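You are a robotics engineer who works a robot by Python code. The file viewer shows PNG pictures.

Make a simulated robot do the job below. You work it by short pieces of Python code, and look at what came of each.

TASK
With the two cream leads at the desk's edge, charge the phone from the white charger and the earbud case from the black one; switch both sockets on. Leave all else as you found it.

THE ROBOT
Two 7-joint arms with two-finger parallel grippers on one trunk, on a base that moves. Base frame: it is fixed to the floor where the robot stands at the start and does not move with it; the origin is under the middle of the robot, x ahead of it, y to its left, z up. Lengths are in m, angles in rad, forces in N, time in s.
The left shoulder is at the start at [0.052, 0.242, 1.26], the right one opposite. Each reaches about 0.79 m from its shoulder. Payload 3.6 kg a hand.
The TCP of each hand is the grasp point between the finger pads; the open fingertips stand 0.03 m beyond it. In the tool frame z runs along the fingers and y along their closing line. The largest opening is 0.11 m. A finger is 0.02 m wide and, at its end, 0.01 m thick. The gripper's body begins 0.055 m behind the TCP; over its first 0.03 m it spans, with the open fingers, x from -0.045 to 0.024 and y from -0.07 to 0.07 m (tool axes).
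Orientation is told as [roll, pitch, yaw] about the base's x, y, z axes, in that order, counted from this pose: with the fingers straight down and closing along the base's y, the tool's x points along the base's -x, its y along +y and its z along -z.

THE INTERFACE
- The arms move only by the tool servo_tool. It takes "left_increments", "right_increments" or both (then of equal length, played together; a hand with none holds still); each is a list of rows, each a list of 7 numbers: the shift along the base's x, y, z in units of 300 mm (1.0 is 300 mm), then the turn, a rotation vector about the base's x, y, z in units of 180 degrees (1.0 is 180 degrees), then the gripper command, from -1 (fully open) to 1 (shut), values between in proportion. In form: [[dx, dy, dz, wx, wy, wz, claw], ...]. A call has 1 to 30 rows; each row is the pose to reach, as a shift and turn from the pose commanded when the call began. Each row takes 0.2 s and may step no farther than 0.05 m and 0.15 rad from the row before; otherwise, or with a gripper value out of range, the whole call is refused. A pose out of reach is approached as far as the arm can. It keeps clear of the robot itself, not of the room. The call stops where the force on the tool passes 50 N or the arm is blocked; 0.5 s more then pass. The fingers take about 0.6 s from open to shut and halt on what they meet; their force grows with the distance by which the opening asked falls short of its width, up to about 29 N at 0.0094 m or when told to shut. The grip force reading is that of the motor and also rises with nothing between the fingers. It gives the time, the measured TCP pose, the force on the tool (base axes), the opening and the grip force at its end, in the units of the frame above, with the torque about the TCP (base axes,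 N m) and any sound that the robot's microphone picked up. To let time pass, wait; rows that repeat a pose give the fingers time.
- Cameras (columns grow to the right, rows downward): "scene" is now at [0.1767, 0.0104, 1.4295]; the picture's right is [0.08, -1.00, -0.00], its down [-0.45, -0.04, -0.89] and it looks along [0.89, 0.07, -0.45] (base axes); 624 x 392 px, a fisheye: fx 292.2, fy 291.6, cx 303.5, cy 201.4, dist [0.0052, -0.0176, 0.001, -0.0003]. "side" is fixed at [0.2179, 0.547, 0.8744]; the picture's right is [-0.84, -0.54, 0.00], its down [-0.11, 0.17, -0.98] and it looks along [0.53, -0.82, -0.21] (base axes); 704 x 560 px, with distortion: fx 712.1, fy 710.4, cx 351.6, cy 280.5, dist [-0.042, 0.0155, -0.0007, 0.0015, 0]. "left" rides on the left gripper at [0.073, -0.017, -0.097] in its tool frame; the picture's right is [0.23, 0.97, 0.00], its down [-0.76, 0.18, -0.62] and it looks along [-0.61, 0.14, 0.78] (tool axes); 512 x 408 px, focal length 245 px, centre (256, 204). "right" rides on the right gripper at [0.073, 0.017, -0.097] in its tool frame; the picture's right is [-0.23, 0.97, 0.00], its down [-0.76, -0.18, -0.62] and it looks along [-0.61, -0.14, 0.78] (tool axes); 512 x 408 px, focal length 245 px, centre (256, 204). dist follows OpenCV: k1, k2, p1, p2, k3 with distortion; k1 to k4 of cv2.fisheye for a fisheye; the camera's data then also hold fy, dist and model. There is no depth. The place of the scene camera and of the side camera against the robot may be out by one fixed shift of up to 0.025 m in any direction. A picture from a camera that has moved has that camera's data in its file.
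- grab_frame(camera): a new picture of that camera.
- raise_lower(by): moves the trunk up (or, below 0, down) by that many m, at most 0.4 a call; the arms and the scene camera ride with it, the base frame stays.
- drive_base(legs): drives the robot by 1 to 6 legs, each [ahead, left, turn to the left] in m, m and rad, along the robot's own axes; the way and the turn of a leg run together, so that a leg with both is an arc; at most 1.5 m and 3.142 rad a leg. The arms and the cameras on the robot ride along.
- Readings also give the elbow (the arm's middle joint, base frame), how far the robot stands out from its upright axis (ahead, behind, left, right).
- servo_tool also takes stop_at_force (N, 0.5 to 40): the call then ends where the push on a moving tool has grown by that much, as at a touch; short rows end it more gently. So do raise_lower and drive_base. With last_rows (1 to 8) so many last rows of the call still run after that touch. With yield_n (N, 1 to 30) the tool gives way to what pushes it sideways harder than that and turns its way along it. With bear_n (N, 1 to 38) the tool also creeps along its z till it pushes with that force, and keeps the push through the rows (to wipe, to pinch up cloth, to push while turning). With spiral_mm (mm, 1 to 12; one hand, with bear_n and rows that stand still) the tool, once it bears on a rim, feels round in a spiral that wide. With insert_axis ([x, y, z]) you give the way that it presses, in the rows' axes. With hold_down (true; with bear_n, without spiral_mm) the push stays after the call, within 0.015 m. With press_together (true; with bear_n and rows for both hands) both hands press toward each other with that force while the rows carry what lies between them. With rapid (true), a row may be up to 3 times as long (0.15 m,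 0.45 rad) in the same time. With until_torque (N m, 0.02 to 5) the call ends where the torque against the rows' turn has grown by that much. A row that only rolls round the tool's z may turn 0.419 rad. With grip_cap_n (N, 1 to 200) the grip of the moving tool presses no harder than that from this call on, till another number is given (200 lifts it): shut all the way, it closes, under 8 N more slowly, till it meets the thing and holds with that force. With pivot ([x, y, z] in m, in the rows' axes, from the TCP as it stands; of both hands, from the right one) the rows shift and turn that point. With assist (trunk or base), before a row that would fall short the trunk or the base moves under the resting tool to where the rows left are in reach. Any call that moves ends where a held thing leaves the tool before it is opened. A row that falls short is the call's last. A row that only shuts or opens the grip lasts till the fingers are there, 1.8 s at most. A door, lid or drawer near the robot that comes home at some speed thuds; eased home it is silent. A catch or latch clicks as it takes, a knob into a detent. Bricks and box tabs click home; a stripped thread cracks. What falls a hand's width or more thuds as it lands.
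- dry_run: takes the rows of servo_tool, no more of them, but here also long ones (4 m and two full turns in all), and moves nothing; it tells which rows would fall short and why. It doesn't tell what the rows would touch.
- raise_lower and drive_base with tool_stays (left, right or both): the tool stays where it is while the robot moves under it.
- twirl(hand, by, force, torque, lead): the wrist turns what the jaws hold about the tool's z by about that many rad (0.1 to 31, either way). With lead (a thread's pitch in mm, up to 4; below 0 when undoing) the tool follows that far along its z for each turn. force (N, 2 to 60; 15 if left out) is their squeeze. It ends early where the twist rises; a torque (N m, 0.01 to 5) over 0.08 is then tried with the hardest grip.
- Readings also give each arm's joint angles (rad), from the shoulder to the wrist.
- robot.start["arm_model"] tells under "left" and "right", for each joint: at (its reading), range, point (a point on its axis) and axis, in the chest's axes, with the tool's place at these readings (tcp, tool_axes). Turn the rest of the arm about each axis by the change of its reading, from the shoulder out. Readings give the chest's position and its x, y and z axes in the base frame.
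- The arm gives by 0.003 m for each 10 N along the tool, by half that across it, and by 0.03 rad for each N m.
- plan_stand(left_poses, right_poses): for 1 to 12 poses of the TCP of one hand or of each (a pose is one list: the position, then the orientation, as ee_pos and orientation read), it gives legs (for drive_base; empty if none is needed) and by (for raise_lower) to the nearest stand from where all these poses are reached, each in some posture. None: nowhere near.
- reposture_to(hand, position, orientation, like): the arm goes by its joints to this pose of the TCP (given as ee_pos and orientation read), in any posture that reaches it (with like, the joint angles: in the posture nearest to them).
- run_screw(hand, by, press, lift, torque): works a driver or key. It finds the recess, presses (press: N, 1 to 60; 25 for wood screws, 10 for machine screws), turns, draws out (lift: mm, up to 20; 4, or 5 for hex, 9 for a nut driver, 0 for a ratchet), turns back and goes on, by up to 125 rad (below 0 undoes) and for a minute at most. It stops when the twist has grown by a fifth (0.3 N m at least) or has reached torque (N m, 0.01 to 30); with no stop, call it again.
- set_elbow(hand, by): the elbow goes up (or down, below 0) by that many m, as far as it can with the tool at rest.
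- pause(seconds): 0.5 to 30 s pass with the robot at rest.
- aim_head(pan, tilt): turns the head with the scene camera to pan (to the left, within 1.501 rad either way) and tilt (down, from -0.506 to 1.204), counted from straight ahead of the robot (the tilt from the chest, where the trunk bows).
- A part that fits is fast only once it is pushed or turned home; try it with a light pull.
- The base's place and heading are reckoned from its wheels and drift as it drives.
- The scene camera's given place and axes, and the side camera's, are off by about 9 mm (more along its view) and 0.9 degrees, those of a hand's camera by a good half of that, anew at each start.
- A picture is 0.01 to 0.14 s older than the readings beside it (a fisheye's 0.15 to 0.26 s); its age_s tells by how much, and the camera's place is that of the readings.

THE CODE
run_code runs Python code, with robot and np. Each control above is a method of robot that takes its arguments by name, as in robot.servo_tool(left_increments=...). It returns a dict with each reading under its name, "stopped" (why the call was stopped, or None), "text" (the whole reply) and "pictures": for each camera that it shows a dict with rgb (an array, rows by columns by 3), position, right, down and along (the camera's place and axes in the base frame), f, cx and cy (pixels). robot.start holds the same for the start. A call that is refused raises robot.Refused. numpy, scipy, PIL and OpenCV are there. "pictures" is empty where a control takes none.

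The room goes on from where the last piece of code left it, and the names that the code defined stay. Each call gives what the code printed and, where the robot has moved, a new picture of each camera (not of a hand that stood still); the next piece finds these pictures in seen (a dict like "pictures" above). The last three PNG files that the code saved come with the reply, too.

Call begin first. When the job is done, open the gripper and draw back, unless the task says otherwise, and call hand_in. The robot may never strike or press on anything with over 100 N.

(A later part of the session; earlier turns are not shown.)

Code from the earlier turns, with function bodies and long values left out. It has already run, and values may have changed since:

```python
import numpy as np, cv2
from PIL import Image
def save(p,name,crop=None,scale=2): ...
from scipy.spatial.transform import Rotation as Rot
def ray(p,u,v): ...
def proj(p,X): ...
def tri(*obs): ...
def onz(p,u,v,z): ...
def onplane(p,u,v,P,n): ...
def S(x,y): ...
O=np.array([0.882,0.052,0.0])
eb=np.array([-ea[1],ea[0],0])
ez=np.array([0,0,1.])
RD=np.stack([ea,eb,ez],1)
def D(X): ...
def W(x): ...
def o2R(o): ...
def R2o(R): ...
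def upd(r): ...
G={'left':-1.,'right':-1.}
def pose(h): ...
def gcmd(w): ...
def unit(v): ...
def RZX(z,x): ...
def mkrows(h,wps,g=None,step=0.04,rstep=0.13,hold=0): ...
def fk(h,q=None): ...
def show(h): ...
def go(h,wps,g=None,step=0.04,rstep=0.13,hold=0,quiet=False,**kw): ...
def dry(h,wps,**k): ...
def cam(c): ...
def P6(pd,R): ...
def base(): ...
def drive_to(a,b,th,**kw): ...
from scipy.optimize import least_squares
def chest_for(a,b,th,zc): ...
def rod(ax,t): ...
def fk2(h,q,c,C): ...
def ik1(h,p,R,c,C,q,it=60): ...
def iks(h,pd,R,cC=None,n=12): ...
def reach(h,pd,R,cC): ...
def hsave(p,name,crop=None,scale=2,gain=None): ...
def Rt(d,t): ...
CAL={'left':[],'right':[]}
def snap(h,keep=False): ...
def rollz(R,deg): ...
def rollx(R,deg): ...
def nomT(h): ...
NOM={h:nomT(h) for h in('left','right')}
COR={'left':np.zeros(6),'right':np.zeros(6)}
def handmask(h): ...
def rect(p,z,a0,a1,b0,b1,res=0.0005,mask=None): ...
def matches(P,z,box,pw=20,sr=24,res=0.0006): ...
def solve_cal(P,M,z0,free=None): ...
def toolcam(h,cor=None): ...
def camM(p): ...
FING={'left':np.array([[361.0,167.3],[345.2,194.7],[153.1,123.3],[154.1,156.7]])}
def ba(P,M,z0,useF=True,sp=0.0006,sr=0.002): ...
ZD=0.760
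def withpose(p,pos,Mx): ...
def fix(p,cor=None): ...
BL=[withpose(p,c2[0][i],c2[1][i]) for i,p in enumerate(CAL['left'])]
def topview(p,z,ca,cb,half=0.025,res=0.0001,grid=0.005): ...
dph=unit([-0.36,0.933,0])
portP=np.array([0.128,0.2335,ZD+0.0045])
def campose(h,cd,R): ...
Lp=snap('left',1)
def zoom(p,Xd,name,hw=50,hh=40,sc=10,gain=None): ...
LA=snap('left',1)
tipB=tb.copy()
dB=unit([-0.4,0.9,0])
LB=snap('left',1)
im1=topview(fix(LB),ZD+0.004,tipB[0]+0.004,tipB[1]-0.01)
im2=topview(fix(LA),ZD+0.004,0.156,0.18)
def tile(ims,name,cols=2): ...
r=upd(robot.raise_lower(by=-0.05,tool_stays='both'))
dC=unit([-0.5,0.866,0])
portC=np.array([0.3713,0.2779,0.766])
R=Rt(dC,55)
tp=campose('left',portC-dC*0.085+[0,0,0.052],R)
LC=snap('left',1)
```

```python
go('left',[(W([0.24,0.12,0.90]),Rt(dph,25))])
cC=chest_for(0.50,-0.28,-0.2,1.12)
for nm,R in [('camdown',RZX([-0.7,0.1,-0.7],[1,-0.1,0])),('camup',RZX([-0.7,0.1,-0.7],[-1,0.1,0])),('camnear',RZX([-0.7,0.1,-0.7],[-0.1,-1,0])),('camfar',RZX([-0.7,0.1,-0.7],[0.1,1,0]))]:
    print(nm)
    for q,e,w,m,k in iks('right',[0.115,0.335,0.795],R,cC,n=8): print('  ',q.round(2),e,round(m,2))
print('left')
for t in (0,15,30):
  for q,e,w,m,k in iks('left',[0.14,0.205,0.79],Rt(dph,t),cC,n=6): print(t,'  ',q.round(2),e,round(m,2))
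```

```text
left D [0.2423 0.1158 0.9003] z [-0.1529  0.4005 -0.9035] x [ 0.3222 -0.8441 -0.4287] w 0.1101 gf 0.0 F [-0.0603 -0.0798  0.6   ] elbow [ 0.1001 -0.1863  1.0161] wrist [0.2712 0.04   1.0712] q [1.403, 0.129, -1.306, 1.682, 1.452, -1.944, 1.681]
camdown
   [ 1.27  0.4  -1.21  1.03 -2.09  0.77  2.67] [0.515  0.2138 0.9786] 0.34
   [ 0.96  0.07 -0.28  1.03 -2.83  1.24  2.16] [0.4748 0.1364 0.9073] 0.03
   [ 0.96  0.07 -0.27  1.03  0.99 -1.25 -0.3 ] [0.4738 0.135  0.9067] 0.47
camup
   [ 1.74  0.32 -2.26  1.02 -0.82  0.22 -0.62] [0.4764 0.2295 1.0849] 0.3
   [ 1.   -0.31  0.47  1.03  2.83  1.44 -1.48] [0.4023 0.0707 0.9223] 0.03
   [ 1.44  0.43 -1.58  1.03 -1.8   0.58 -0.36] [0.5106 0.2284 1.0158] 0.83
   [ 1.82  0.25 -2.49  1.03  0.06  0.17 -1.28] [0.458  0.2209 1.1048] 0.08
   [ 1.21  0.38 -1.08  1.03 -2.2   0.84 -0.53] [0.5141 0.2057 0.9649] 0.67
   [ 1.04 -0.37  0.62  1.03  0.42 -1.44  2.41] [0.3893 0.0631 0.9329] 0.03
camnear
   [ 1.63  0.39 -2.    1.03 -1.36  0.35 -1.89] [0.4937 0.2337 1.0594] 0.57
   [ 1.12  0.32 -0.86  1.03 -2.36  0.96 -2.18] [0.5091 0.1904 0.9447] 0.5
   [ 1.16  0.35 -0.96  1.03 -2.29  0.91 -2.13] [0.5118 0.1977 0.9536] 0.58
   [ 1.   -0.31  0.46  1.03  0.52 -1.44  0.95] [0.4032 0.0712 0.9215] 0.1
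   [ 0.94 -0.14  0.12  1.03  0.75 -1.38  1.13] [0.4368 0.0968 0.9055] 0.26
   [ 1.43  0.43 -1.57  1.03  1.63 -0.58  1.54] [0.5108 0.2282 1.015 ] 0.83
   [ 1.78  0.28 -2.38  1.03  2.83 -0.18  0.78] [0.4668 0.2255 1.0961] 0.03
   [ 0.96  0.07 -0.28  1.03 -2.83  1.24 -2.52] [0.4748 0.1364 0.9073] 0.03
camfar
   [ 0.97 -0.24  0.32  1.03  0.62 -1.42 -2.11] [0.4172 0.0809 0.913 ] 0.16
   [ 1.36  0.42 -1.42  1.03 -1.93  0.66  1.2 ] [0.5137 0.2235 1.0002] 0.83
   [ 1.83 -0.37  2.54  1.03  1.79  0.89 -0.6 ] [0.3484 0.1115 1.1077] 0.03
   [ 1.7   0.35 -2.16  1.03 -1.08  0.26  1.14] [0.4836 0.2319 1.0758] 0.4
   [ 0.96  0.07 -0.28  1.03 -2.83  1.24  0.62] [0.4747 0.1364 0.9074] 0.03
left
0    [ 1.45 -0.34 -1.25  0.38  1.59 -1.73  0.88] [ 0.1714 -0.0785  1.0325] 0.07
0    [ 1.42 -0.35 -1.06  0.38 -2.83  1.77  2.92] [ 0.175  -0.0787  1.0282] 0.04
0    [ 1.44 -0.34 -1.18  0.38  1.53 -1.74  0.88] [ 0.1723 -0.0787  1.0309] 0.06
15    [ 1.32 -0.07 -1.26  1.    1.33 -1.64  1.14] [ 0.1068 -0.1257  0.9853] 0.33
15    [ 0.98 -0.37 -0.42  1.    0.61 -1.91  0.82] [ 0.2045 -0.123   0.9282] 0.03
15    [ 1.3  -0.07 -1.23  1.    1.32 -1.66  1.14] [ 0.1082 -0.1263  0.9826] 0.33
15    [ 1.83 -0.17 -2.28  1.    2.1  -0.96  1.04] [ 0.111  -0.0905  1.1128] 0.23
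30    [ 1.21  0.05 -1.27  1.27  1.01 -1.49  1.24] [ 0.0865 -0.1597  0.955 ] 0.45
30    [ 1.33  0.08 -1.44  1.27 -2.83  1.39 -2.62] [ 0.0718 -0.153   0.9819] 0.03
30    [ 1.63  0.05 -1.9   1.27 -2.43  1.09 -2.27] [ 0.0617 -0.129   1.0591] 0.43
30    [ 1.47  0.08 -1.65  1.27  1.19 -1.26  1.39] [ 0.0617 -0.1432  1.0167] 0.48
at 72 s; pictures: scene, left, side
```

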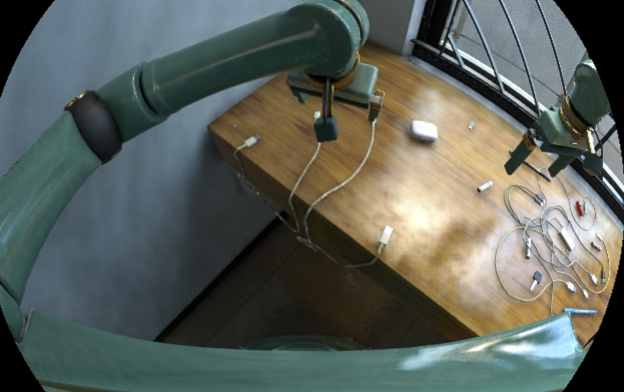

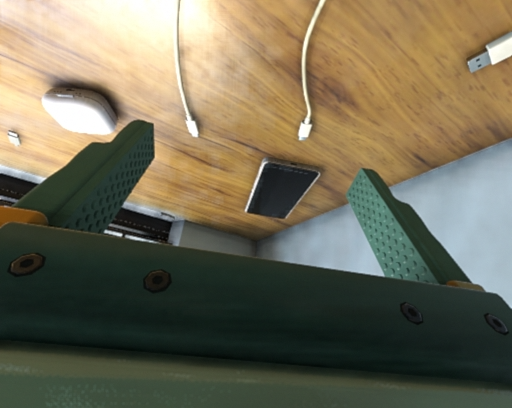

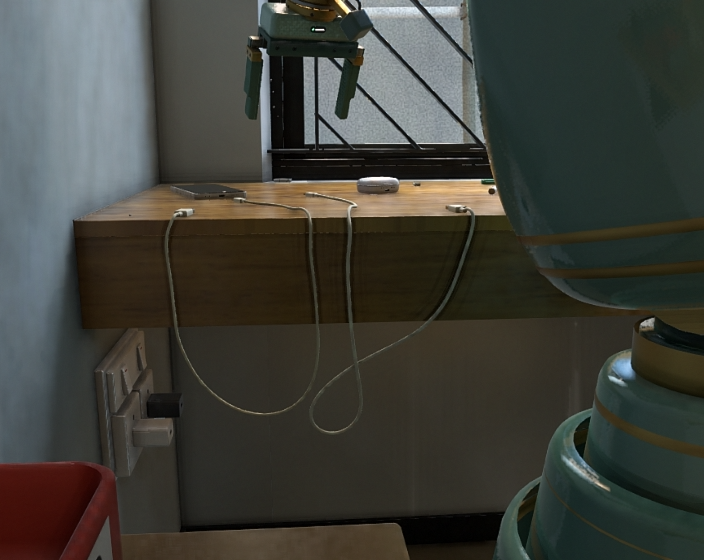

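```python
Rhold=RZX([-0.7,0.1,-0.7],[-1,0.1,0])
for a,b,th,zc in [(0.52,-0.27,-0.1,1.10),(0.53,-0.26,-0.1,1.10),(0.53,-0.26,-0.15,1.08),(0.54,-0.27,-0.1,1.06),(0.52,-0.26,-0.05,1.08)]:
    cC=chest_for(a,b,th,zc)
    sol=iks('left',[0.145,0.195,0.79],Rt(dph,18),cC,n=10)
    print(a,b,th,zc,reach('left',[0.14,0.205,0.79],Rt(dph,18),cC),reach('right',[0.115,0.335,0.795],Rhold,cC),'elbow a',sorted(round(float(x[1][0]),3) for x in sol))
sd=seen['side']
for uv in [(500,215),(540,275),(600,308),(487,150),(473,20)]:
    print([D(onplane(sd,*uv,W([0,b,0]),eb)).round(3) for b in(-0.36,-0.33,-0.3)])
```

```text
0.52 -0.27 -0.1 1.1 0.556 0.523 elbow a [0.096, 0.104, 0.116]
0.53 -0.26 -0.1 1.1 0.549 0.524 elbow a [0.097, 0.102, 0.115, 0.205, 0.224, 0.224, 0.224, 0.224]
0.53 -0.26 -0.15 1.08 0.527 0.523 elbow a [0.069, 0.091, 0.091, 0.231, 0.231]
0.54 -0.27 -0.1 1.06 0.543 0.514 elbow a [0.109, 0.191, 0.196, 0.216, 0.216]
0.52 -0.26 -0.05 1.08 0.55 0.493 elbow a [0.106, 0.111, 0.179]
[array([ 0.359, -0.36 ,  0.822]), array([ 0.368, -0.33 ,  0.819]), array([ 0.376, -0.3  ,  0.815])]
[array([ 0.387, -0.36 ,  0.783]), array([ 0.397, -0.33 ,  0.777]), array([ 0.408, -0.3  ,  0.771])]
[array([ 0.428, -0.36 ,  0.761]), array([ 0.442, -0.33 ,  0.753]), array([ 0.455, -0.3  ,  0.745])]
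[array([ 0.349, -0.36 ,  0.862]), array([ 0.357, -0.33 ,  0.862]), array([ 0.365, -0.3  ,  0.861])]
[array([ 0.338, -0.36 ,  0.939]), array([ 0.345, -0.33 ,  0.943]), array([ 0.352, -0.3  ,  0.947])]
at 72 s; pictures: none, as the robot has not moved
```

```python
go('right',[(W([0.50,0.27,0.92]),RZX([-0.3,0.1,-1],[-0.1,-1,0])),(W([0.40,0.28,0.92]),RZX([-0.6,0.1,-0.8],[-0.6,-1,0]))])
go('left',[(W([0.19,0.17,0.87]),Rt(dph,18))])
r=upd(robot.raise_lower(by=-0.058,tool_stays='both'));print(r['stopped']);base();show('left');show('right')
```

```text
right D [0.4002 0.2784 0.9202] z [-0.5982  0.0973 -0.7954] x [-0.3912 -0.9017  0.1839] w 0.1099 gf 0.0 F [-0.1224 -0.6596 -0.3   ] elbow [0.7898 0.2082 1.1388] wrist [0.5136 0.2596 1.0723] q [2.011, 1.213, -2.007, 1.993, -1.874, 0.798, -1.349]
left D [0.1888 0.1737 0.8697] z [-0.1075  0.2835 -0.9529] x [ 0.3408 -0.8899 -0.3032] w 0.1101 gf 0.1 F [ 0.5585 -0.422   0.    ] elbow [ 0.1291 -0.1584  1.0218] wrist [0.2079 0.1182 1.0506] q [1.428, -0.003, -1.248, 1.18, 1.471, -1.791, 1.286]
None
base D [ 0.5469 -0.3139] head [-0.6592  0.752 ] th -0.204 out [0.64, 0.313, 0.305, 0.604] chest [ 0.482  -0.2374  1.0693]
left D [0.1882 0.1731 0.869 ] z [-0.1079  0.2874 -0.9517] x [ 0.3403 -0.8888 -0.307 ] w 0.1101 gf 0.0 F [-0.0567  0.9202  0.    ] elbow [ 0.1024 -0.1429  0.9872] wrist [0.208  0.1166 1.0514] q [1.566, 0.033, -1.213, 1.342, 1.623, -1.977, 1.468]
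right D [0.3992 0.2806 0.9201] z [-0.5982  0.0987 -0.7953] x [-0.3896 -0.903   0.181 ] w 0.1099 gf 0.0 F [-0.1206 -0.1596  0.4   ] elbow [0.7992 0.214  1.0908] wrist [0.5135 0.2596 1.0711] q [2.183, 1.292, -1.932, 2.093, -1.854, 0.988, -1.4]
at 77 s; pictures: scene, right, left, side
```

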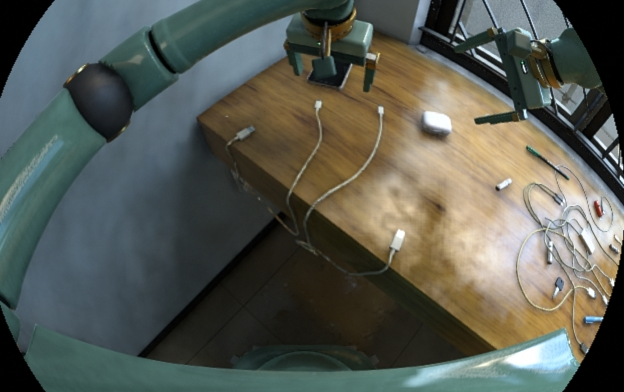

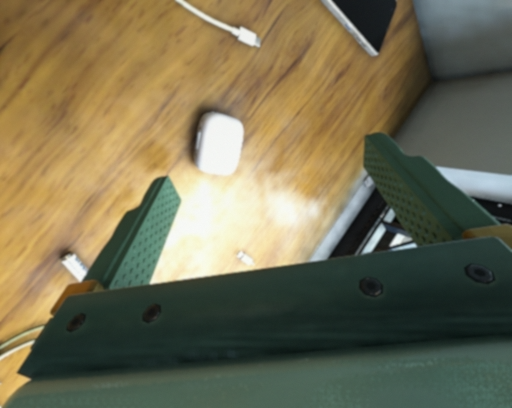

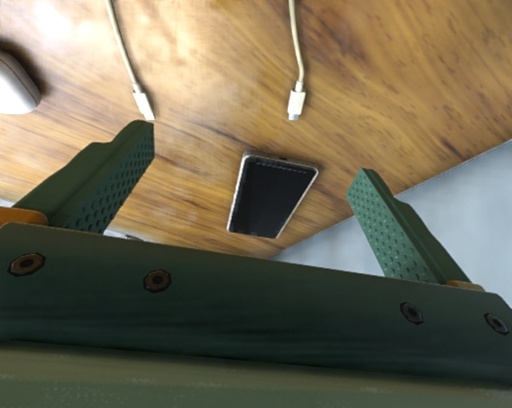

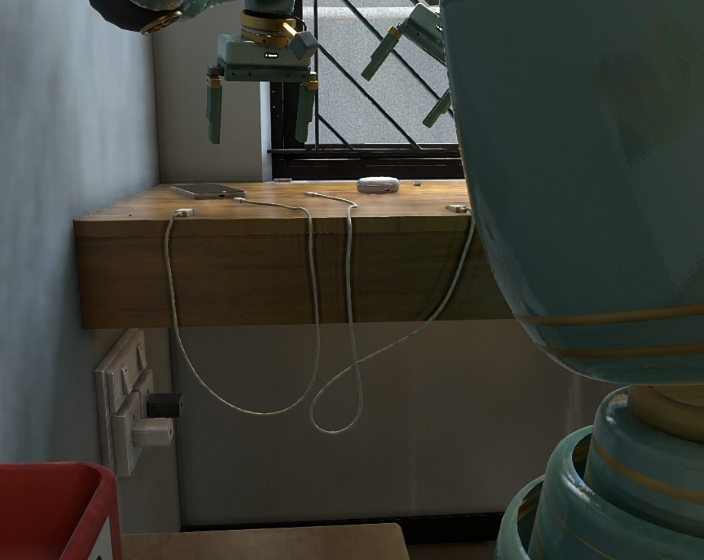

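```python
r=drive_to(0.545,-0.275,-0.1,tool_stays='both');show('left');show('right')
```

```text
base D [ 0.55   -0.2785] head [-0.7357  0.6773] th -0.097 out [0.609, 0.317, 0.3, 0.619] chest [ 0.4739 -0.2047  1.0691]
left D [0.1888 0.1729 0.8694] z [-0.1088  0.2799 -0.9538] x [ 0.3455 -0.8891 -0.3003] w 0.1101 gf 0.0 F [-0.3422 -0.6188  0.6   ] elbow [ 0.0971 -0.1412  0.9871] wrist [0.21   0.1205 1.0518] q [1.569, -0.026, -1.251, 1.393, 1.655, -1.993, 1.494]
right D [0.3993 0.2807 0.9202] z [-0.6017  0.1004 -0.7923] x [-0.3938 -0.9004  0.1849] w 0.1099 gf 0.0 F [-0.0177  0.6401 -0.2   ] elbow [0.8029 0.242  1.0677] wrist [0.5154 0.2604 1.0712] q [2.197, 1.529, -1.901, 2.313, -1.997, 1.096, -1.309]
at 80 s; pictures: scene, side
```

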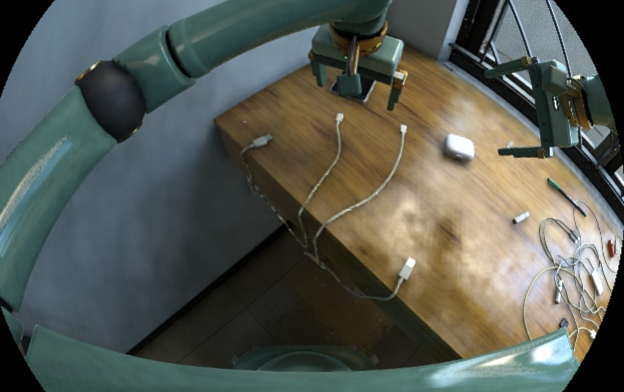

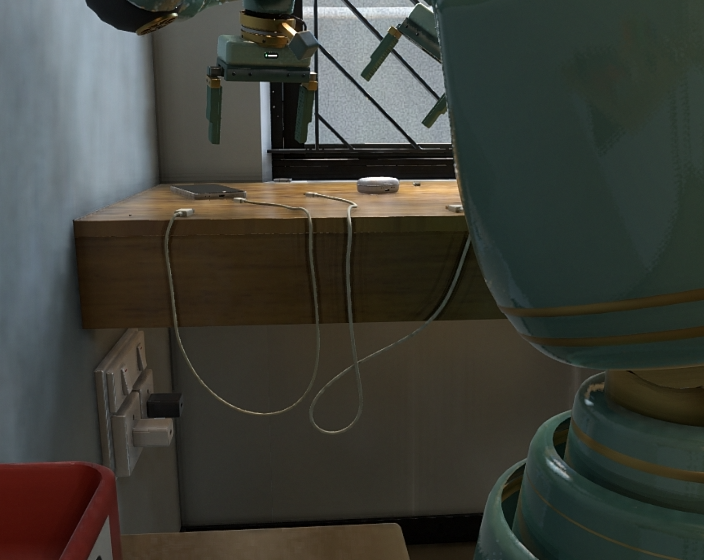

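```python
BOX=(0.0,0.5,0.0,0.42);RES=0.0006;PW=18
def prep(p,mask=None):
    im,mk,uv=rect(p,ZD,*BOX,res=RES,mask=handmask(p['hand']) if mask is None else mask)
    f=im.astype(np.float32)+5
    wood=((f[...,0]-f[...,2])/f[...,0]>0.27)&(f[...,0]>70)&(f[...,0]<255)&(f[...,0]>f[...,1])
    bad=cv2.dilate((~wood).astype(np.uint8),np.ones((7,7)))
    g=np.log(f[...,1]);g=cv2.GaussianBlur(g,(0,0),1.2)-cv2.GaussianBlur(g,(0,0),5)
    ok=cv2.erode(((mk>0)&(bad==0)).astype(np.uint8),np.ones((2*PW+1,2*PW+1)),borderValue=0)
    return g,ok,uv
REF=[prep(p)[:2] for p in BL]
def subpk(c,sr,thr=0.75):
    _,mx,_,(cx,cy)=cv2.minMaxLoc(c)
    if mx<thr or cx in(0,2*sr) or cy in(0,2*sr): return None
    gx=(c[cy,cx+1]-c[cy,cx-1])/2;gy=(c[cy+1,cx]-c[cy-1,cx])/2
    H=np.array([[c[cy,cx+1]+c[cy,cx-1]-2*mx,(c[cy+1,cx+1]+c[cy-1,cx-1]-c[cy+1,cx-1]-c[cy-1,cx+1])/4],[0,c[cy+1,cx]+c[cy-1,cx]-2*mx]]);H[1,0]=H[0,1]
    if np.linalg.eigvalsh(H)[1]>-0.006: return None
    dd=-np.linalg.solve(H,[gx,gy])
    return None if np.abs(dd).max()>1 else (cx-sr+dd[0],cy-sr+dd[1])
def register(p,mask=None,srs=(20,6),sp=0.01,sro=0.02,verbose=True):
    q0=fix(p);q=q0;M0=np.stack([q0['right'],q0['down'],q0['along']],1);x=np.zeros(6)
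    for sr in srs:
        g,ok,uv=prep(q,mask);X=[];U=[]
        pts=cv2.goodFeaturesToTrack(g,70,0.01,16,mask=ok,blockSize=21)
        for xx,yy in (pts[:,0].astype(int) if pts is not None else []):
            T=g[yy-PW:yy+PW+1,xx-PW:xx+PW+1];y0=yy-PW-sr;x0=xx-PW-sr
            if y0<0 or x0<0 or yy+PW+sr>=g.shape[0] or xx+PW+sr>=g.shape[1]: continue
            ds=[subpk(cv2.matchTemplate(g2[y0:yy+PW+sr+1,x0:xx+PW+sr+1],T,cv2.TM_CCOEFF_NORMED),sr) for g2,ok2 in REF if ok2[yy,xx]]
            ds=[d for d in ds if d is not None]
            if ds:
                d=np.median(ds,0);X.append(W([BOX[0]+(xx+d[0])*RES,BOX[3]-(yy+d[1])*RES,ZD]));U.append(uv[yy,xx])
        if len(X)<6: print('register: too few',len(X));return q0
        X=np.array(X);U=np.array(U)
        mk=lambda x:withpose(q0,q0['position']+x[:3],Rot.from_rotvec(x[3:]).as_matrix()@M0)
        def res(x):
            r1=(proj(mk(x),X)-U).ravel()/0.3
            return np.r_[np.sign(r1)*np.sqrt(2*(np.sqrt(1+r1**2)-1)),x[:3]/sp,x[3:]/sro]
        r=least_squares(res,x,x_scale=0.001);x=r.x;q=mk(x)
    tc=toolcam(p['hand']);Mc=np.stack([tc['right'],tc['down'],tc['along']],1)
    Rq=np.stack([q['right'],q['down'],q['along']],1)@Mc.T;q['tcp']=q['position']-Rq@tc['position'];q['R']=Rq
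    if verbose: print('reg n',len(X),'px',np.median(np.abs(proj(q,X)-U)).round(2),'dTCP mm',((q['tcp']-q0['tcp'])@RD*1000).round(2),'drot mrad',(x[3:]@RD*1000).round(1))
    return q
q=register(snap('left'))
snap('right',1)
go('left',[(W([0.15,0.15,0.86]),None)])
q=register(snap('left'))
for pd,R in [([0.36,0.2,0.87],RZX([-0.2,0.1,-1],[-0.1,-1,0])),([0.37,0.17,0.86],RZX([-0.4,0.1,-1],[1,-0.8,0])),([0.36,0.19,0.86],RZX([-0.5,0,-1],[1,-0.1,0])),([0.37,0.2,0.86],RZX([-0.2,0.3,-1],[0.3,-1,0])),([0.37,0.18,0.86],RZX([-0.3,-0.1,-1],[-0.8,-1,0])),([0.40,0.2,0.88],RZX([-0.6,0.1,-1],[-0.3,-1,0]))]:
    go('right',[(W(pd),R)],hold=2,quiet=True);p,Rr=pose('right');print(D(p),np.degrees(Rot.from_matrix(Rr@R.T).magnitude()).round(2));snap('right',1)
```

```text
reg n 65 px 0.05 dTCP mm [-0.66 -0.08  0.37] drot mrad [ 0.6 -1.1 -0.4]
left D [0.1498 0.15   0.8598] z [-0.1048  0.2824 -0.9535] x [ 0.3437 -0.8895 -0.3012] w 0.1101 gf 0.1 F [-0.1206 -0.1596  0.6   ] elbow [ 0.0729 -0.1658  0.9769] wrist [0.1709 0.0973 1.0421] q [1.536, 0.096, -1.232, 1.473, 1.648, -1.976, 1.435]
reg n 62 px 0.07 dTCP mm [-0.67 -0.16 -0.98] drot mrad [0.6 1.9 1.8]
[0.3615 0.199  0.8698] 0.13
[0.3691 0.1701 0.8612] 0.14
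[0.3607 0.1893 0.8591] 0.31
[0.3697 0.2006 0.8596] 0.39
[0.3705 0.1808 0.862 ] 0.26
[0.3952 0.1977 0.8753] 3.68
at 93 s; pictures: scene, right, left, side
```

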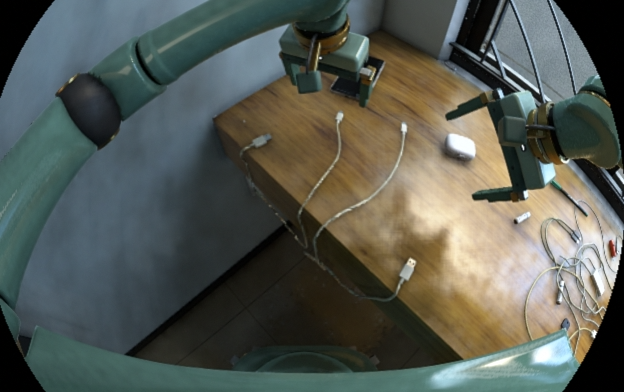

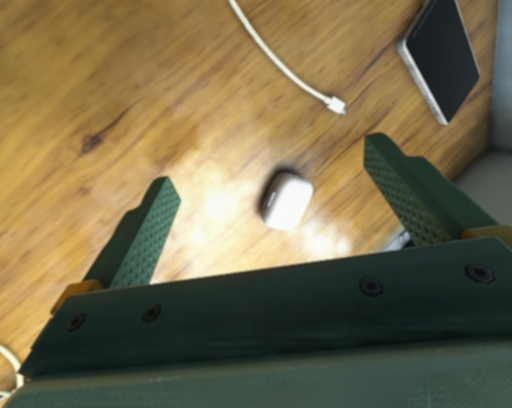

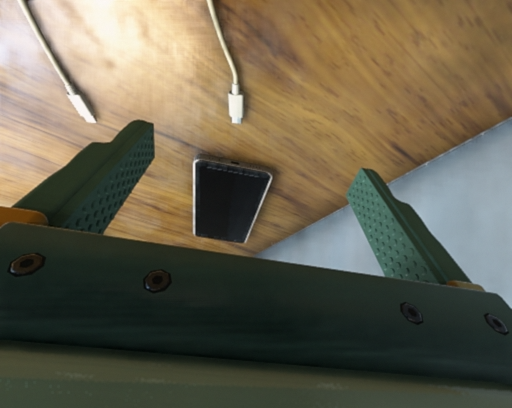

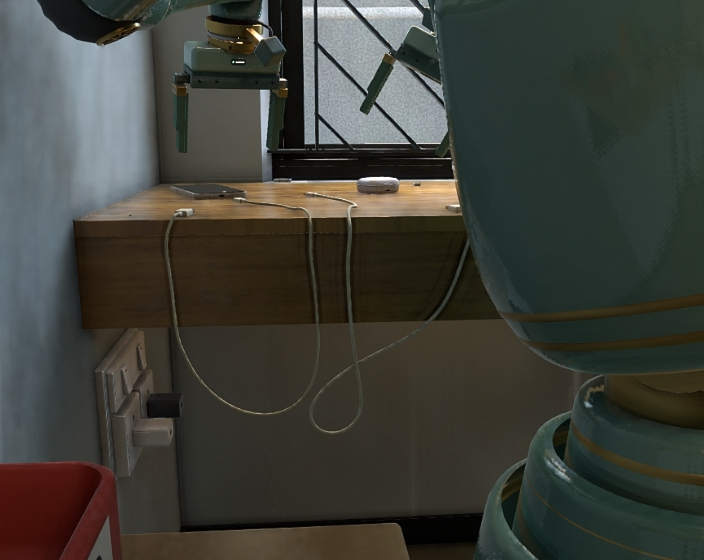

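```python
r=upd(robot.set_elbow(hand='left',by=-0.06));show('left')
for it in range(2):
    E=[]
    for p in CAL['right']:
        q=register(p,srs=(30,6),verbose=it==1)
        if 'R' not in q: continue
        tp=fix(p)['tcp'];Mq=np.stack([q['right'],q['down'],q['along']],1)
        E.append(np.r_[p['tR'].T@(q['position']-tp)-NOM['right'][0],Rot.from_matrix(NOM['right'][1].T@p['tR'].T@Mq).as_rotvec()])
    E=np.array(E);COR['right']=np.median(E,0);print(COR['right'],E.std(0))
tips=np.array([[0.0095,0.055,0.029],[-0.0095,0.055,0.029],[0.0095,-0.055,0.029],[-0.0095,-0.055,0.029]])
print(proj(toolcam('right'),tips)-0.5)
p=CAL['right'][-1]
tile([cv2.resize(p['rgb'][160:220,140:200],None,fx=8,fy=8,interpolation=cv2.INTER_CUBIC),cv2.resize(p['rgb'][120:180,345:405],None,fx=8,fy=8,interpolation=cv2.INTER_CUBIC)],'a.png')
```

```text
left D [0.1505 0.1507 0.8599] z [-0.1054  0.2812 -0.9538] x [ 0.3438 -0.8897 -0.3003] w 0.1101 gf 0.0 F [-0.0816 -0.4397  0.1   ] elbow [ 0.1145 -0.16    0.9191] wrist [0.1713 0.0982 1.0419] q [1.306, -0.03, -0.915, 1.471, 1.522, -2.304, 1.44]
register: too few 4
[ 0.0029 -0.0021  0.0052 -0.0003  0.0045 -0.0005] [0.0014 0.0012 0.0011 0.0024 0.0041 0.0021]
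reg n 8 px 0.13 dTCP mm [ 1.29 -0.42  0.03] drot mrad [-9.3 -4.2 -7.3]
reg n 28 px 0.14 dTCP mm [ 0.37 -0.95  0.33] drot mrad [ 7.7  1.7 -0.4]
reg n 29 px 0.11 dTCP mm [-1.57  0.55  1.91] drot mrad [ 2.7 -1.9 -1.1]
reg n 29 px 0.13 dTCP mm [-2.52  0.38  0.85] drot mrad [ 1.3 -1.5 -2.8]
reg n 29 px 0.13 dTCP mm [-0.2  -0.99  2.35] drot mrad [-4.4 -3.7 -2.1]
reg n 24 px 0.13 dTCP mm [ 0.69 -1.1  -0.36] drot mrad [ 4.3  6.6 -0.8]
reg n 24 px 0.14 dTCP mm [-0.09  0.27 -0.68] drot mrad [ 0.1  2.1 -0. ]
[ 0.0026 -0.0018  0.0052  0.0003  0.002   0.0008] [0.0013 0.001  0.0011 0.0032 0.0055 0.0024]
[[361.6125 137.958 ]
 [360.384  168.847 ]
 [166.8387 178.2935]
 [180.2497 203.074 ]]
at 94 s; pictures: scene, side, a.png
```

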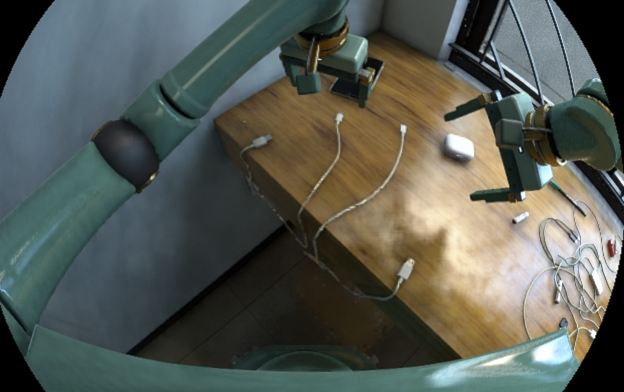

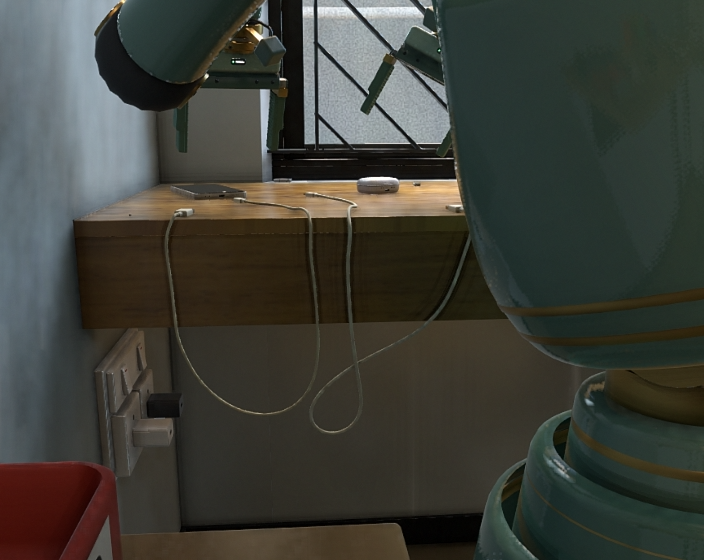

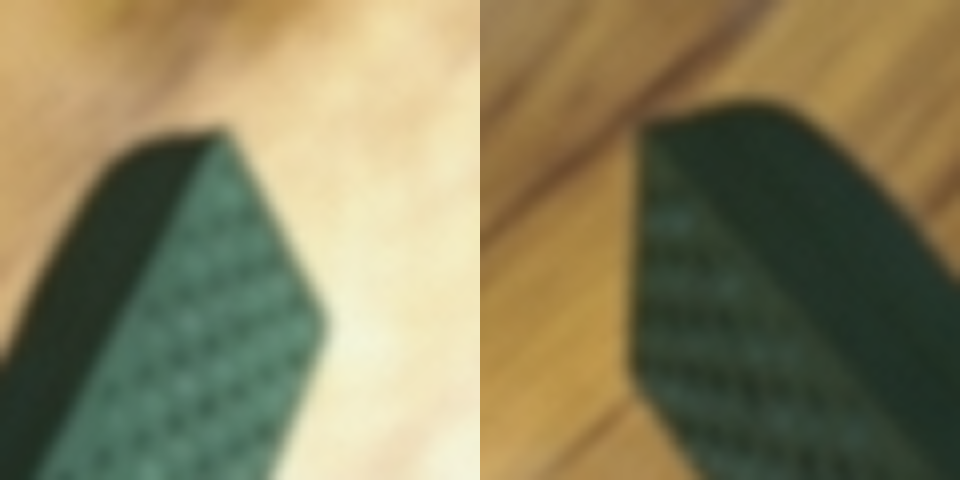

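```python
FING['right']=np.array([[364.3,135.1],[363.3,166.6],[167.3,175.1],[180.6,200.0]])
c0=COR['right'].copy()
rr=least_squares(lambda x:np.r_[(proj(toolcam('right',x),tips)-0.5-FING['right']).ravel()/1.0,(x-c0)/[.001,.001,.001,.003,.003,.003]],c0,x_scale=0.001);print(rr.x,rr.fun[:8]);COR['right']=rr.x
qLp=register(Lp);qLA=register(LA);qLB=register(LB)
def darkc(p,Xd,rad=18,frac=0.45):
    u,v=proj(p,W(Xd));g=p['rgb'].astype(float).mean(2)
    x0,y0=max(0,int(u-rad)),max(0,int(v-rad));sub=g[y0:int(v+rad),x0:int(u+rad)]
    return sub,x0,y0
def faceview(p,Pd,d,hw=0.02,hh=0.01,res=0.00004,gain=1.5):
    "view on the vertical plane through Pd, seen along d"
    d=unit(d);rt=np.cross(d,[0,0,1])
    U,V=np.meshgrid(np.arange(-hw,hw-1e-9,res),np.arange(hh,-hh+1e-9,-res))
    X=O+(np.array(Pd)+U.reshape(-1,1)*rt+V.reshape(-1,1)*ez)@RD.T
    uv=proj(p,X).astype(np.float32).reshape(*U.shape,2)
    im=cv2.remap(p['rgb'],uv[...,0],uv[...,1],cv2.INTER_CUBIC);im=np.clip(im*float(gain),0,255).astype(np.uint8)
    H,Wd=U.shape
    for k in range(-int(hw*1000),int(hw*1000)+1):
        x=int(Wd/2+k*0.001/res);cv2.line(im,(x,0),(x,25 if k==0 else 12 if k%5==0 else 5),(255,0,0),1);cv2.line(im,(x,H),(x,H-(25 if k==0 else 12 if k%5==0 else 5)),(255,0,0),1)
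    for k in range(-int(hh*1000),int(hh*1000)+1):
        y=int(H/2+k*0.001/res);cv2.line(im,(0,y),(25 if k==0 else 12 if k%5==0 else 5,y),(255,0,0),1)
    cv2.drawMarker(im,(Wd//2,H//2),(0,255,0),cv2.MARKER_CROSS,14,1)
    return im
tile([faceview(p,portP,dph,hw=0.0125,hh=0.008,res=0.00005,gain=2) for p in (qLp,qLA,BL[10],BL[0],BL[12],qLB)],'a.png')
tile([topview(qLp,ZD+0.009,0.128,0.25,half=0.05,res=0.0002),topview(BL[12],ZD+0.009,0.128,0.25,half=0.05,res=0.0002),topview(BL[0],ZD+0.009,0.128,0.25,half=0.05,res=0.0002),topview(BL[10],ZD+0.009,0.128,0.25,half=0.05,res=0.0002)],'b.png')
```

```text
[ 0.0013 -0.0028  0.0053 -0.0015  0.0013 -0.0009] [-0.2187 -0.1688 -0.7068 -0.2962  0.2488  0.49    0.3812  0.7128]
register: too few 3
reg n 28 px 0.12 dTCP mm [-0.41 -0.11  0.09] drot mrad [-1.1 -3.  -1.5]
reg n 31 px 0.15 dTCP mm [-0.53 -1.05  0.09] drot mrad [-1.1 -1.7 -0.4]
at 94 s; pictures: a.png, b.png
```

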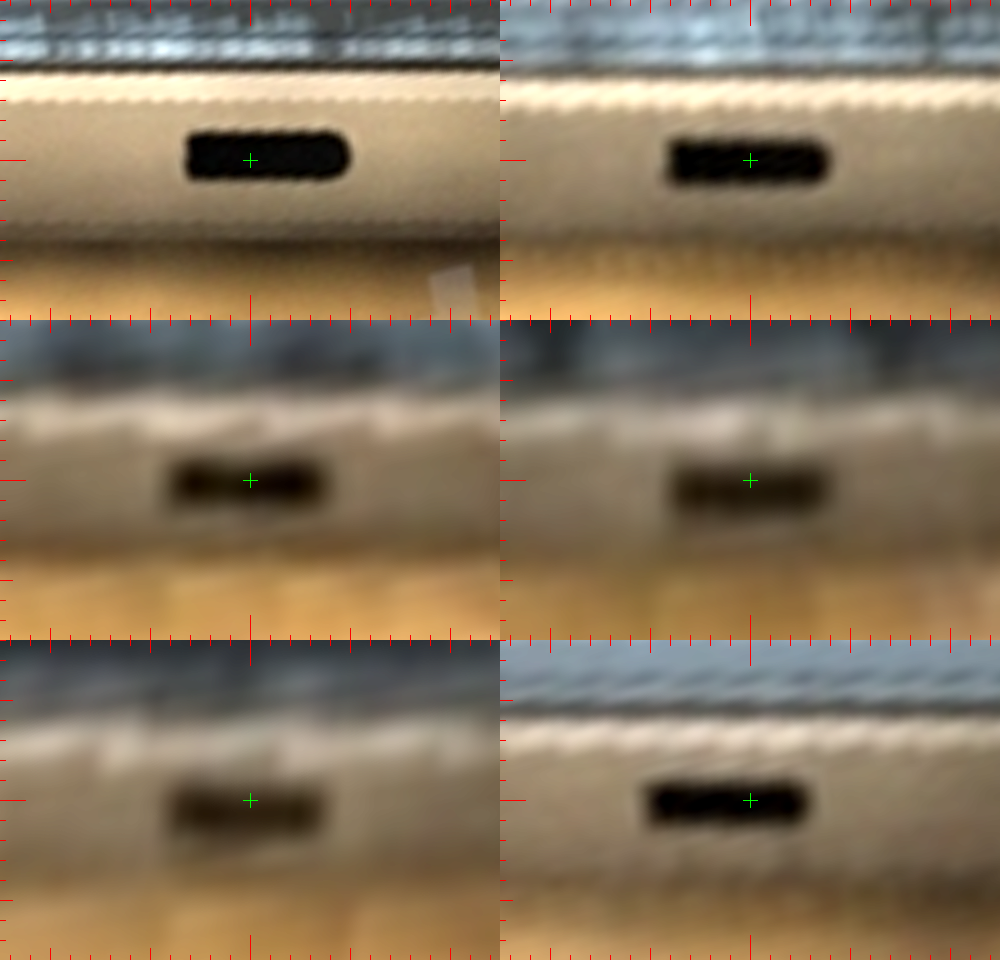

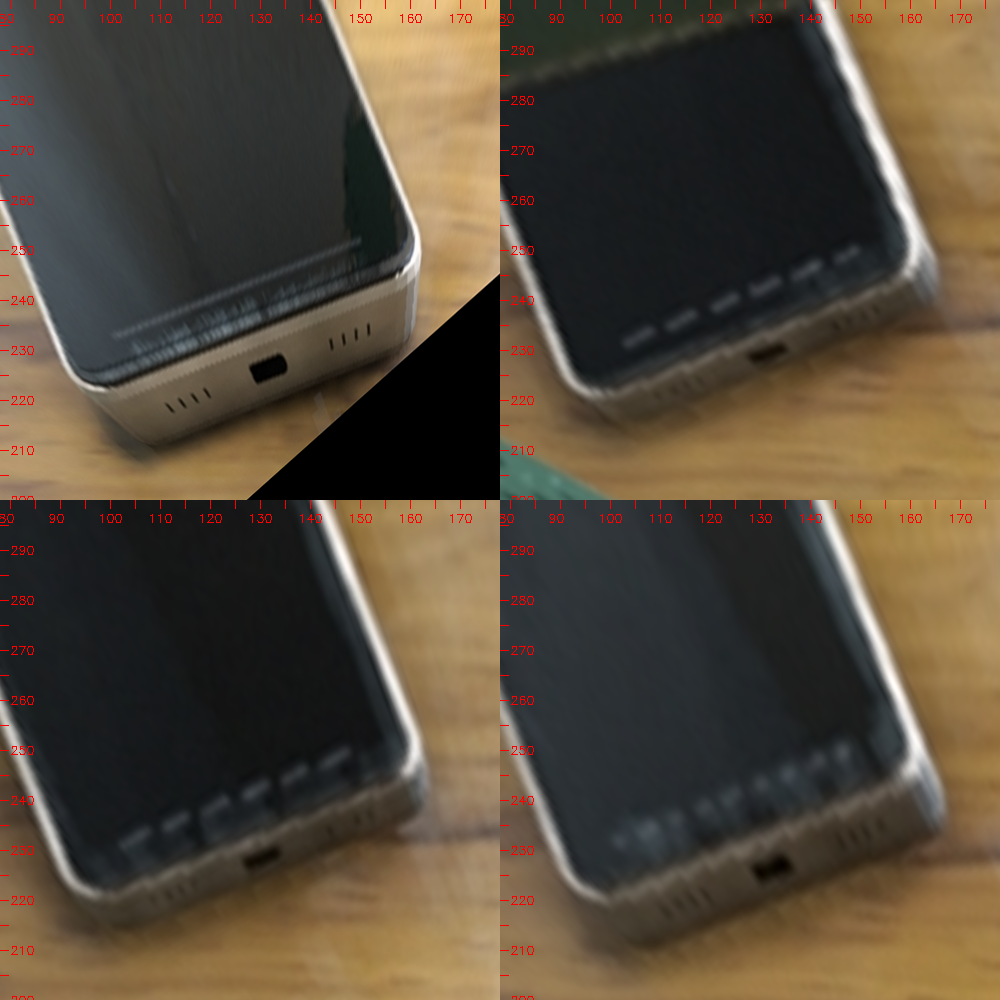

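```python
dph=unit([-0.367,0.930,0]);portP=np.array([0.128,0.2335,ZD+0.0043])
dA=unit([-0.492,0.870,0]);cA=np.array([0.1584,0.1794,ZD+0.003])
TILT=12
def grasp_tcp(c,d,t,back=0.0015,clear=0.0007):
    R=Rt(d,t);tipc=np.array([*(c-d*back)[:2],ZD+clear+0.01*np.sin(np.radians(t))])
    return W(tipc)-0.0295*R[:,2],R
def rel(h,d=(0,0,0),rv=(0,0,0),g=None,n=None,hold=1,quiet=False,**kw):
    if g is not None: G[h]=g
    d=RD@np.array(d,float);rv=RD@np.array(rv,float)
    n=n or max(1,int(np.ceil(max(np.linalg.norm(d)/0.02,np.linalg.norm(rv)/0.1))))
    rows=[[*map(float,d*i/n/0.3),*map(float,rv*i/n/np.pi),float(G[h])] for i in list(range(1,n+1))+[n]*hold]
    r=upd(robot.servo_tool(**{h+'_increments':rows},**kw))
    if r['stopped']: print('STOPPED',r['stopped'])
    if not quiet: show(h)
    return r
tp,Rg=grasp_tcp(cA,dA,TILT)
go('left',[(tp+[0,0,0.04],Rg)],g=gcmd(0.034),hold=2,quiet=True)
go('left',[(tp+[0,0,0.012],Rg)],step=0.012,hold=2)
def gmask(p):
    f=p['rgb'].astype(float);green=(f[...,1]>f[...,0]*0.98)
    m=(~(cv2.dilate(green.astype(np.uint8),np.ones((7,7)))>0)).astype(np.uint8);m[225:]=0;return m
p=snap('left');q=register(p,gmask(p));print((q['tcp']-tp)@RD*1000,Rot.from_matrix(Rg@q['R'].T).as_rotvec()@RD)
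hsave(p,'a.png',(156,170,356,370),5)
```

```text
left D [0.1635 0.1728 0.8023] z [-0.1084  0.1826 -0.9772] x [ 0.487  -0.8472 -0.2124] w 0.0341 gf 0.1 F [0.1029 0.7996 0.5   ] elbow [ 0.1452 -0.1419  0.9152] wrist [0.1837 0.139  0.9878] q [1.285, -0.138, -0.974, 1.215, 1.372, -2.155, 1.447]
reg n 56 px 0.09 dTCP mm [-1.12 -0.51 -0.12] drot mrad [ 2.   0.5 -0.5]
[ 0.2561  0.2819 10.3202] [-0.0045 -0.0053 -0.0072]
at 96 s; pictures: scene, left, side, a.png
```

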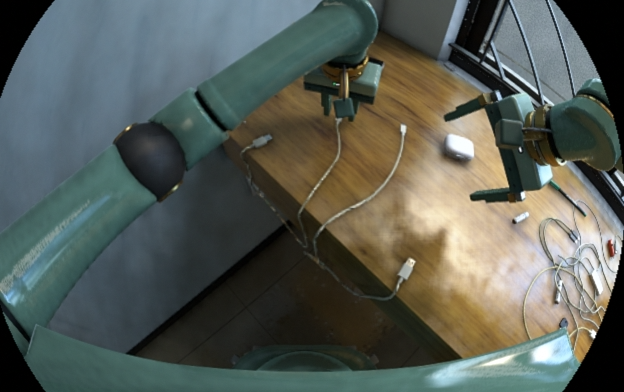

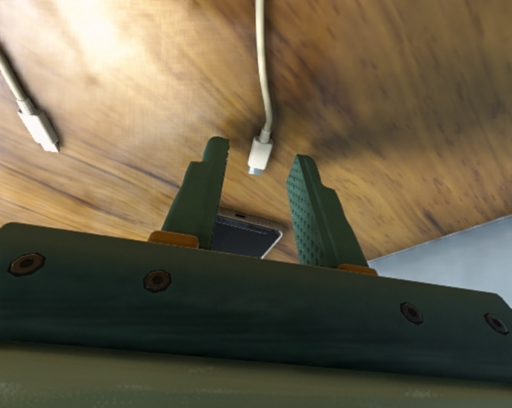

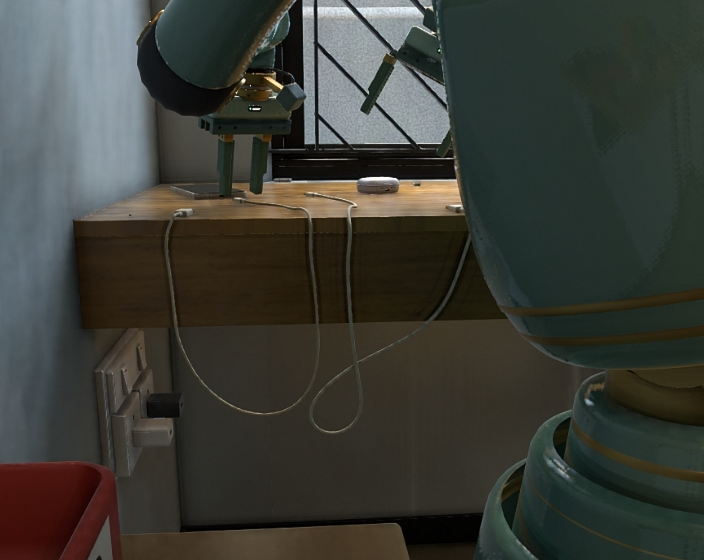

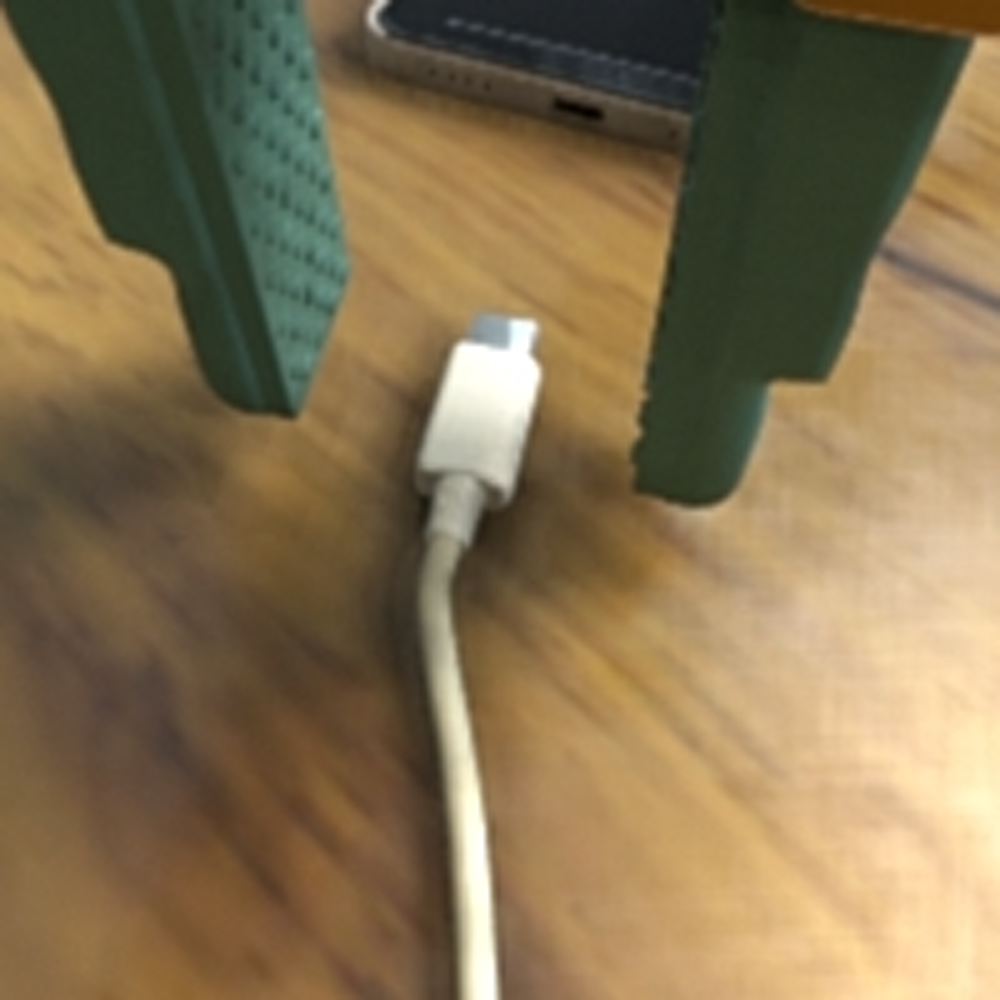

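```python
def reg(h='left',verbose=True):
    p=snap(h);q=register(p,gmask(p),verbose=verbose)
    if 'R' not in q: q['R']=p['tR']
    return q
rel('left',[-0.0002,-0.0003,-0.007],[-0.0045,-0.0053,-0.0072],quiet=True)
r=rel('left',[0,0,-0.007],n=14,hold=0,stop_at_force=2.5);print(r['text'][:400])
q=reg();print((q['tcp']-tp)@RD*1000,Rot.from_matrix(Rg@q['R'].T).as_rotvec()@RD)
r=upd(robot.pause(seconds=1));print(r['left_wrist_force'])
```

```text
STOPPED stopped in row 13 (left hand): the force on the tool changed by as much as was asked; the commanded pose now lies on the row's line, as far along as the tool got
left D [0.1631 0.1724 0.7917] z [-0.1005  0.1793 -0.9787] x [ 0.4783 -0.8538 -0.2055] w 0.0341 gf 0.1 F [ 0.1986 -0.4007 -0.3   ] elbow [ 0.1445 -0.1417  0.9116] wrist [0.1824 0.1402 0.9782] q [1.274, -0.14, -0.979, 1.194, 1.351, -2.124, 1.412]
clock: 99.6
left_ee_pos: [0.8558, -0.1839, 0.7917]
left_orientation: [0.0, -0.207, -0.413]
left_wrist_force: [-0.4, 0.2, -0.3]
left_wrist_torque: [0.0, -0.03, 0.03]
left_width: 0.0341
left_finger_force: 0.1
left_joint angles: [1.274, -0.14, -0.979, 1.194, 1.351, -2.124, 1.412]
left_elbow: [0.6813, 0.078, 0.9116]
right_ee_pos: [0.6856, -0.3429, 0.8756]
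right_orientation: [0.505, 0.089, -1.225]
righ
reg n 44 px 0.13 dTCP mm [-1.   -0.45  0.04] drot mrad [1.1 0.  2.5]
[-0.0162  0.5385  0.2962] [0.001  0.0012 0.0015]
[0.3, -1.4, 0.7]
at 101 s; pictures: scene, left, side
```

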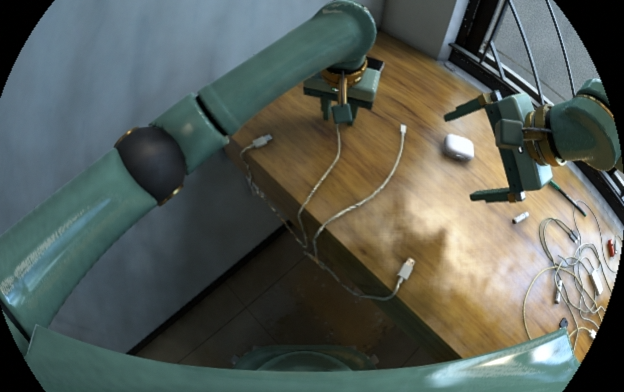

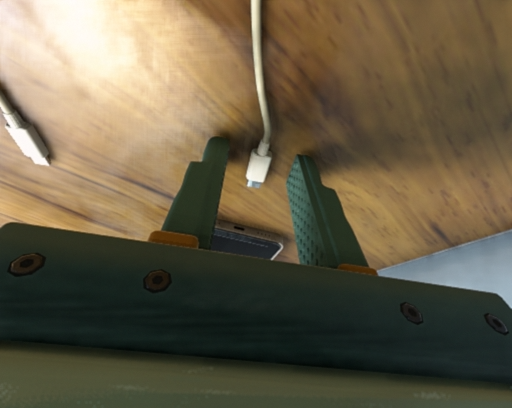

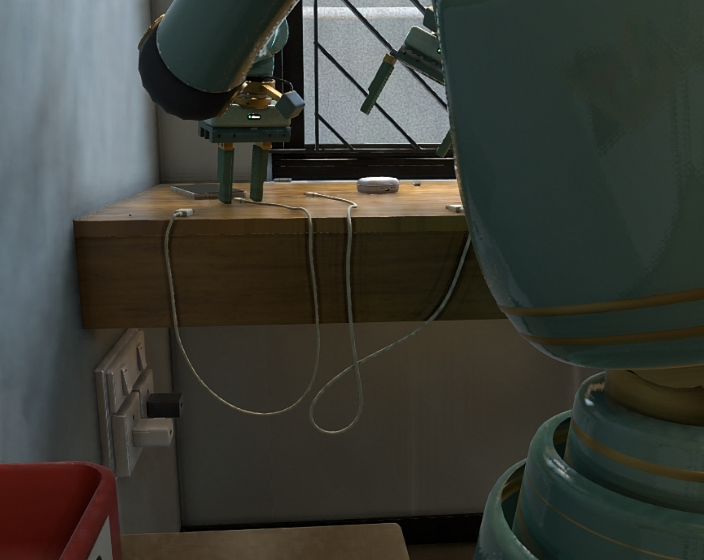

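```python
q_open=q
def grip(h,w0,w1,n=8,last=1.0,**kw):
    rows=[[0.,0,0,0,0,0,gcmd(w)] for w in np.linspace(w0,w1,n)]
    if last is not None: rows+=[[0.,0,0,0,0,0,float(last)]]*3
    G[h]=rows[-1][6]
    r=upd(robot.servo_tool(**{h+'_increments':rows},**kw))
    if r['stopped']: print('STOPPED',r['stopped'])
    show(h);return r
rel('left',[0,-0.0003,0.0003],quiet=True)
grip('left',0.028,0.006,n=6)
qG=reg();print((qG['tcp']-tp)@RD*1000,Rot.from_matrix(Rg@qG['R'].T).as_rotvec()@RD)
def up(p,crop,sc): 
    x0,y0,x1,y1=crop;return cv2.resize(p['rgb'][::-1,::-1][y0:y1,x0:x1],None,fx=sc,fy=sc,interpolation=cv2.INTER_CUBIC)
CR=(216,165,296,285)
tile([up(q_open,CR,7),up(qG,CR,7)],'a.png')
```

```text
left D [0.1624 0.1736 0.7912] z [-0.1015  0.1787 -0.9787] x [ 0.4792 -0.8533 -0.2055] w 0.0097 gf 26.3 F [ 0.0975 -0.7004  1.6   ] elbow [ 0.1462 -0.1403  0.9123] wrist [0.1824 0.1402 0.9782] q [1.274, -0.14, -0.979, 1.194, 1.351, -2.124, 1.412]
reg n 47 px 0.12 dTCP mm [-1.23 -0.92  0.23] drot mrad [-1.4 -1.1  1.1]
[0.0636 0.3528 0.3437] [0.0041 0.0014 0.0017]
at 103 s; pictures: scene, left, side, a.png
```

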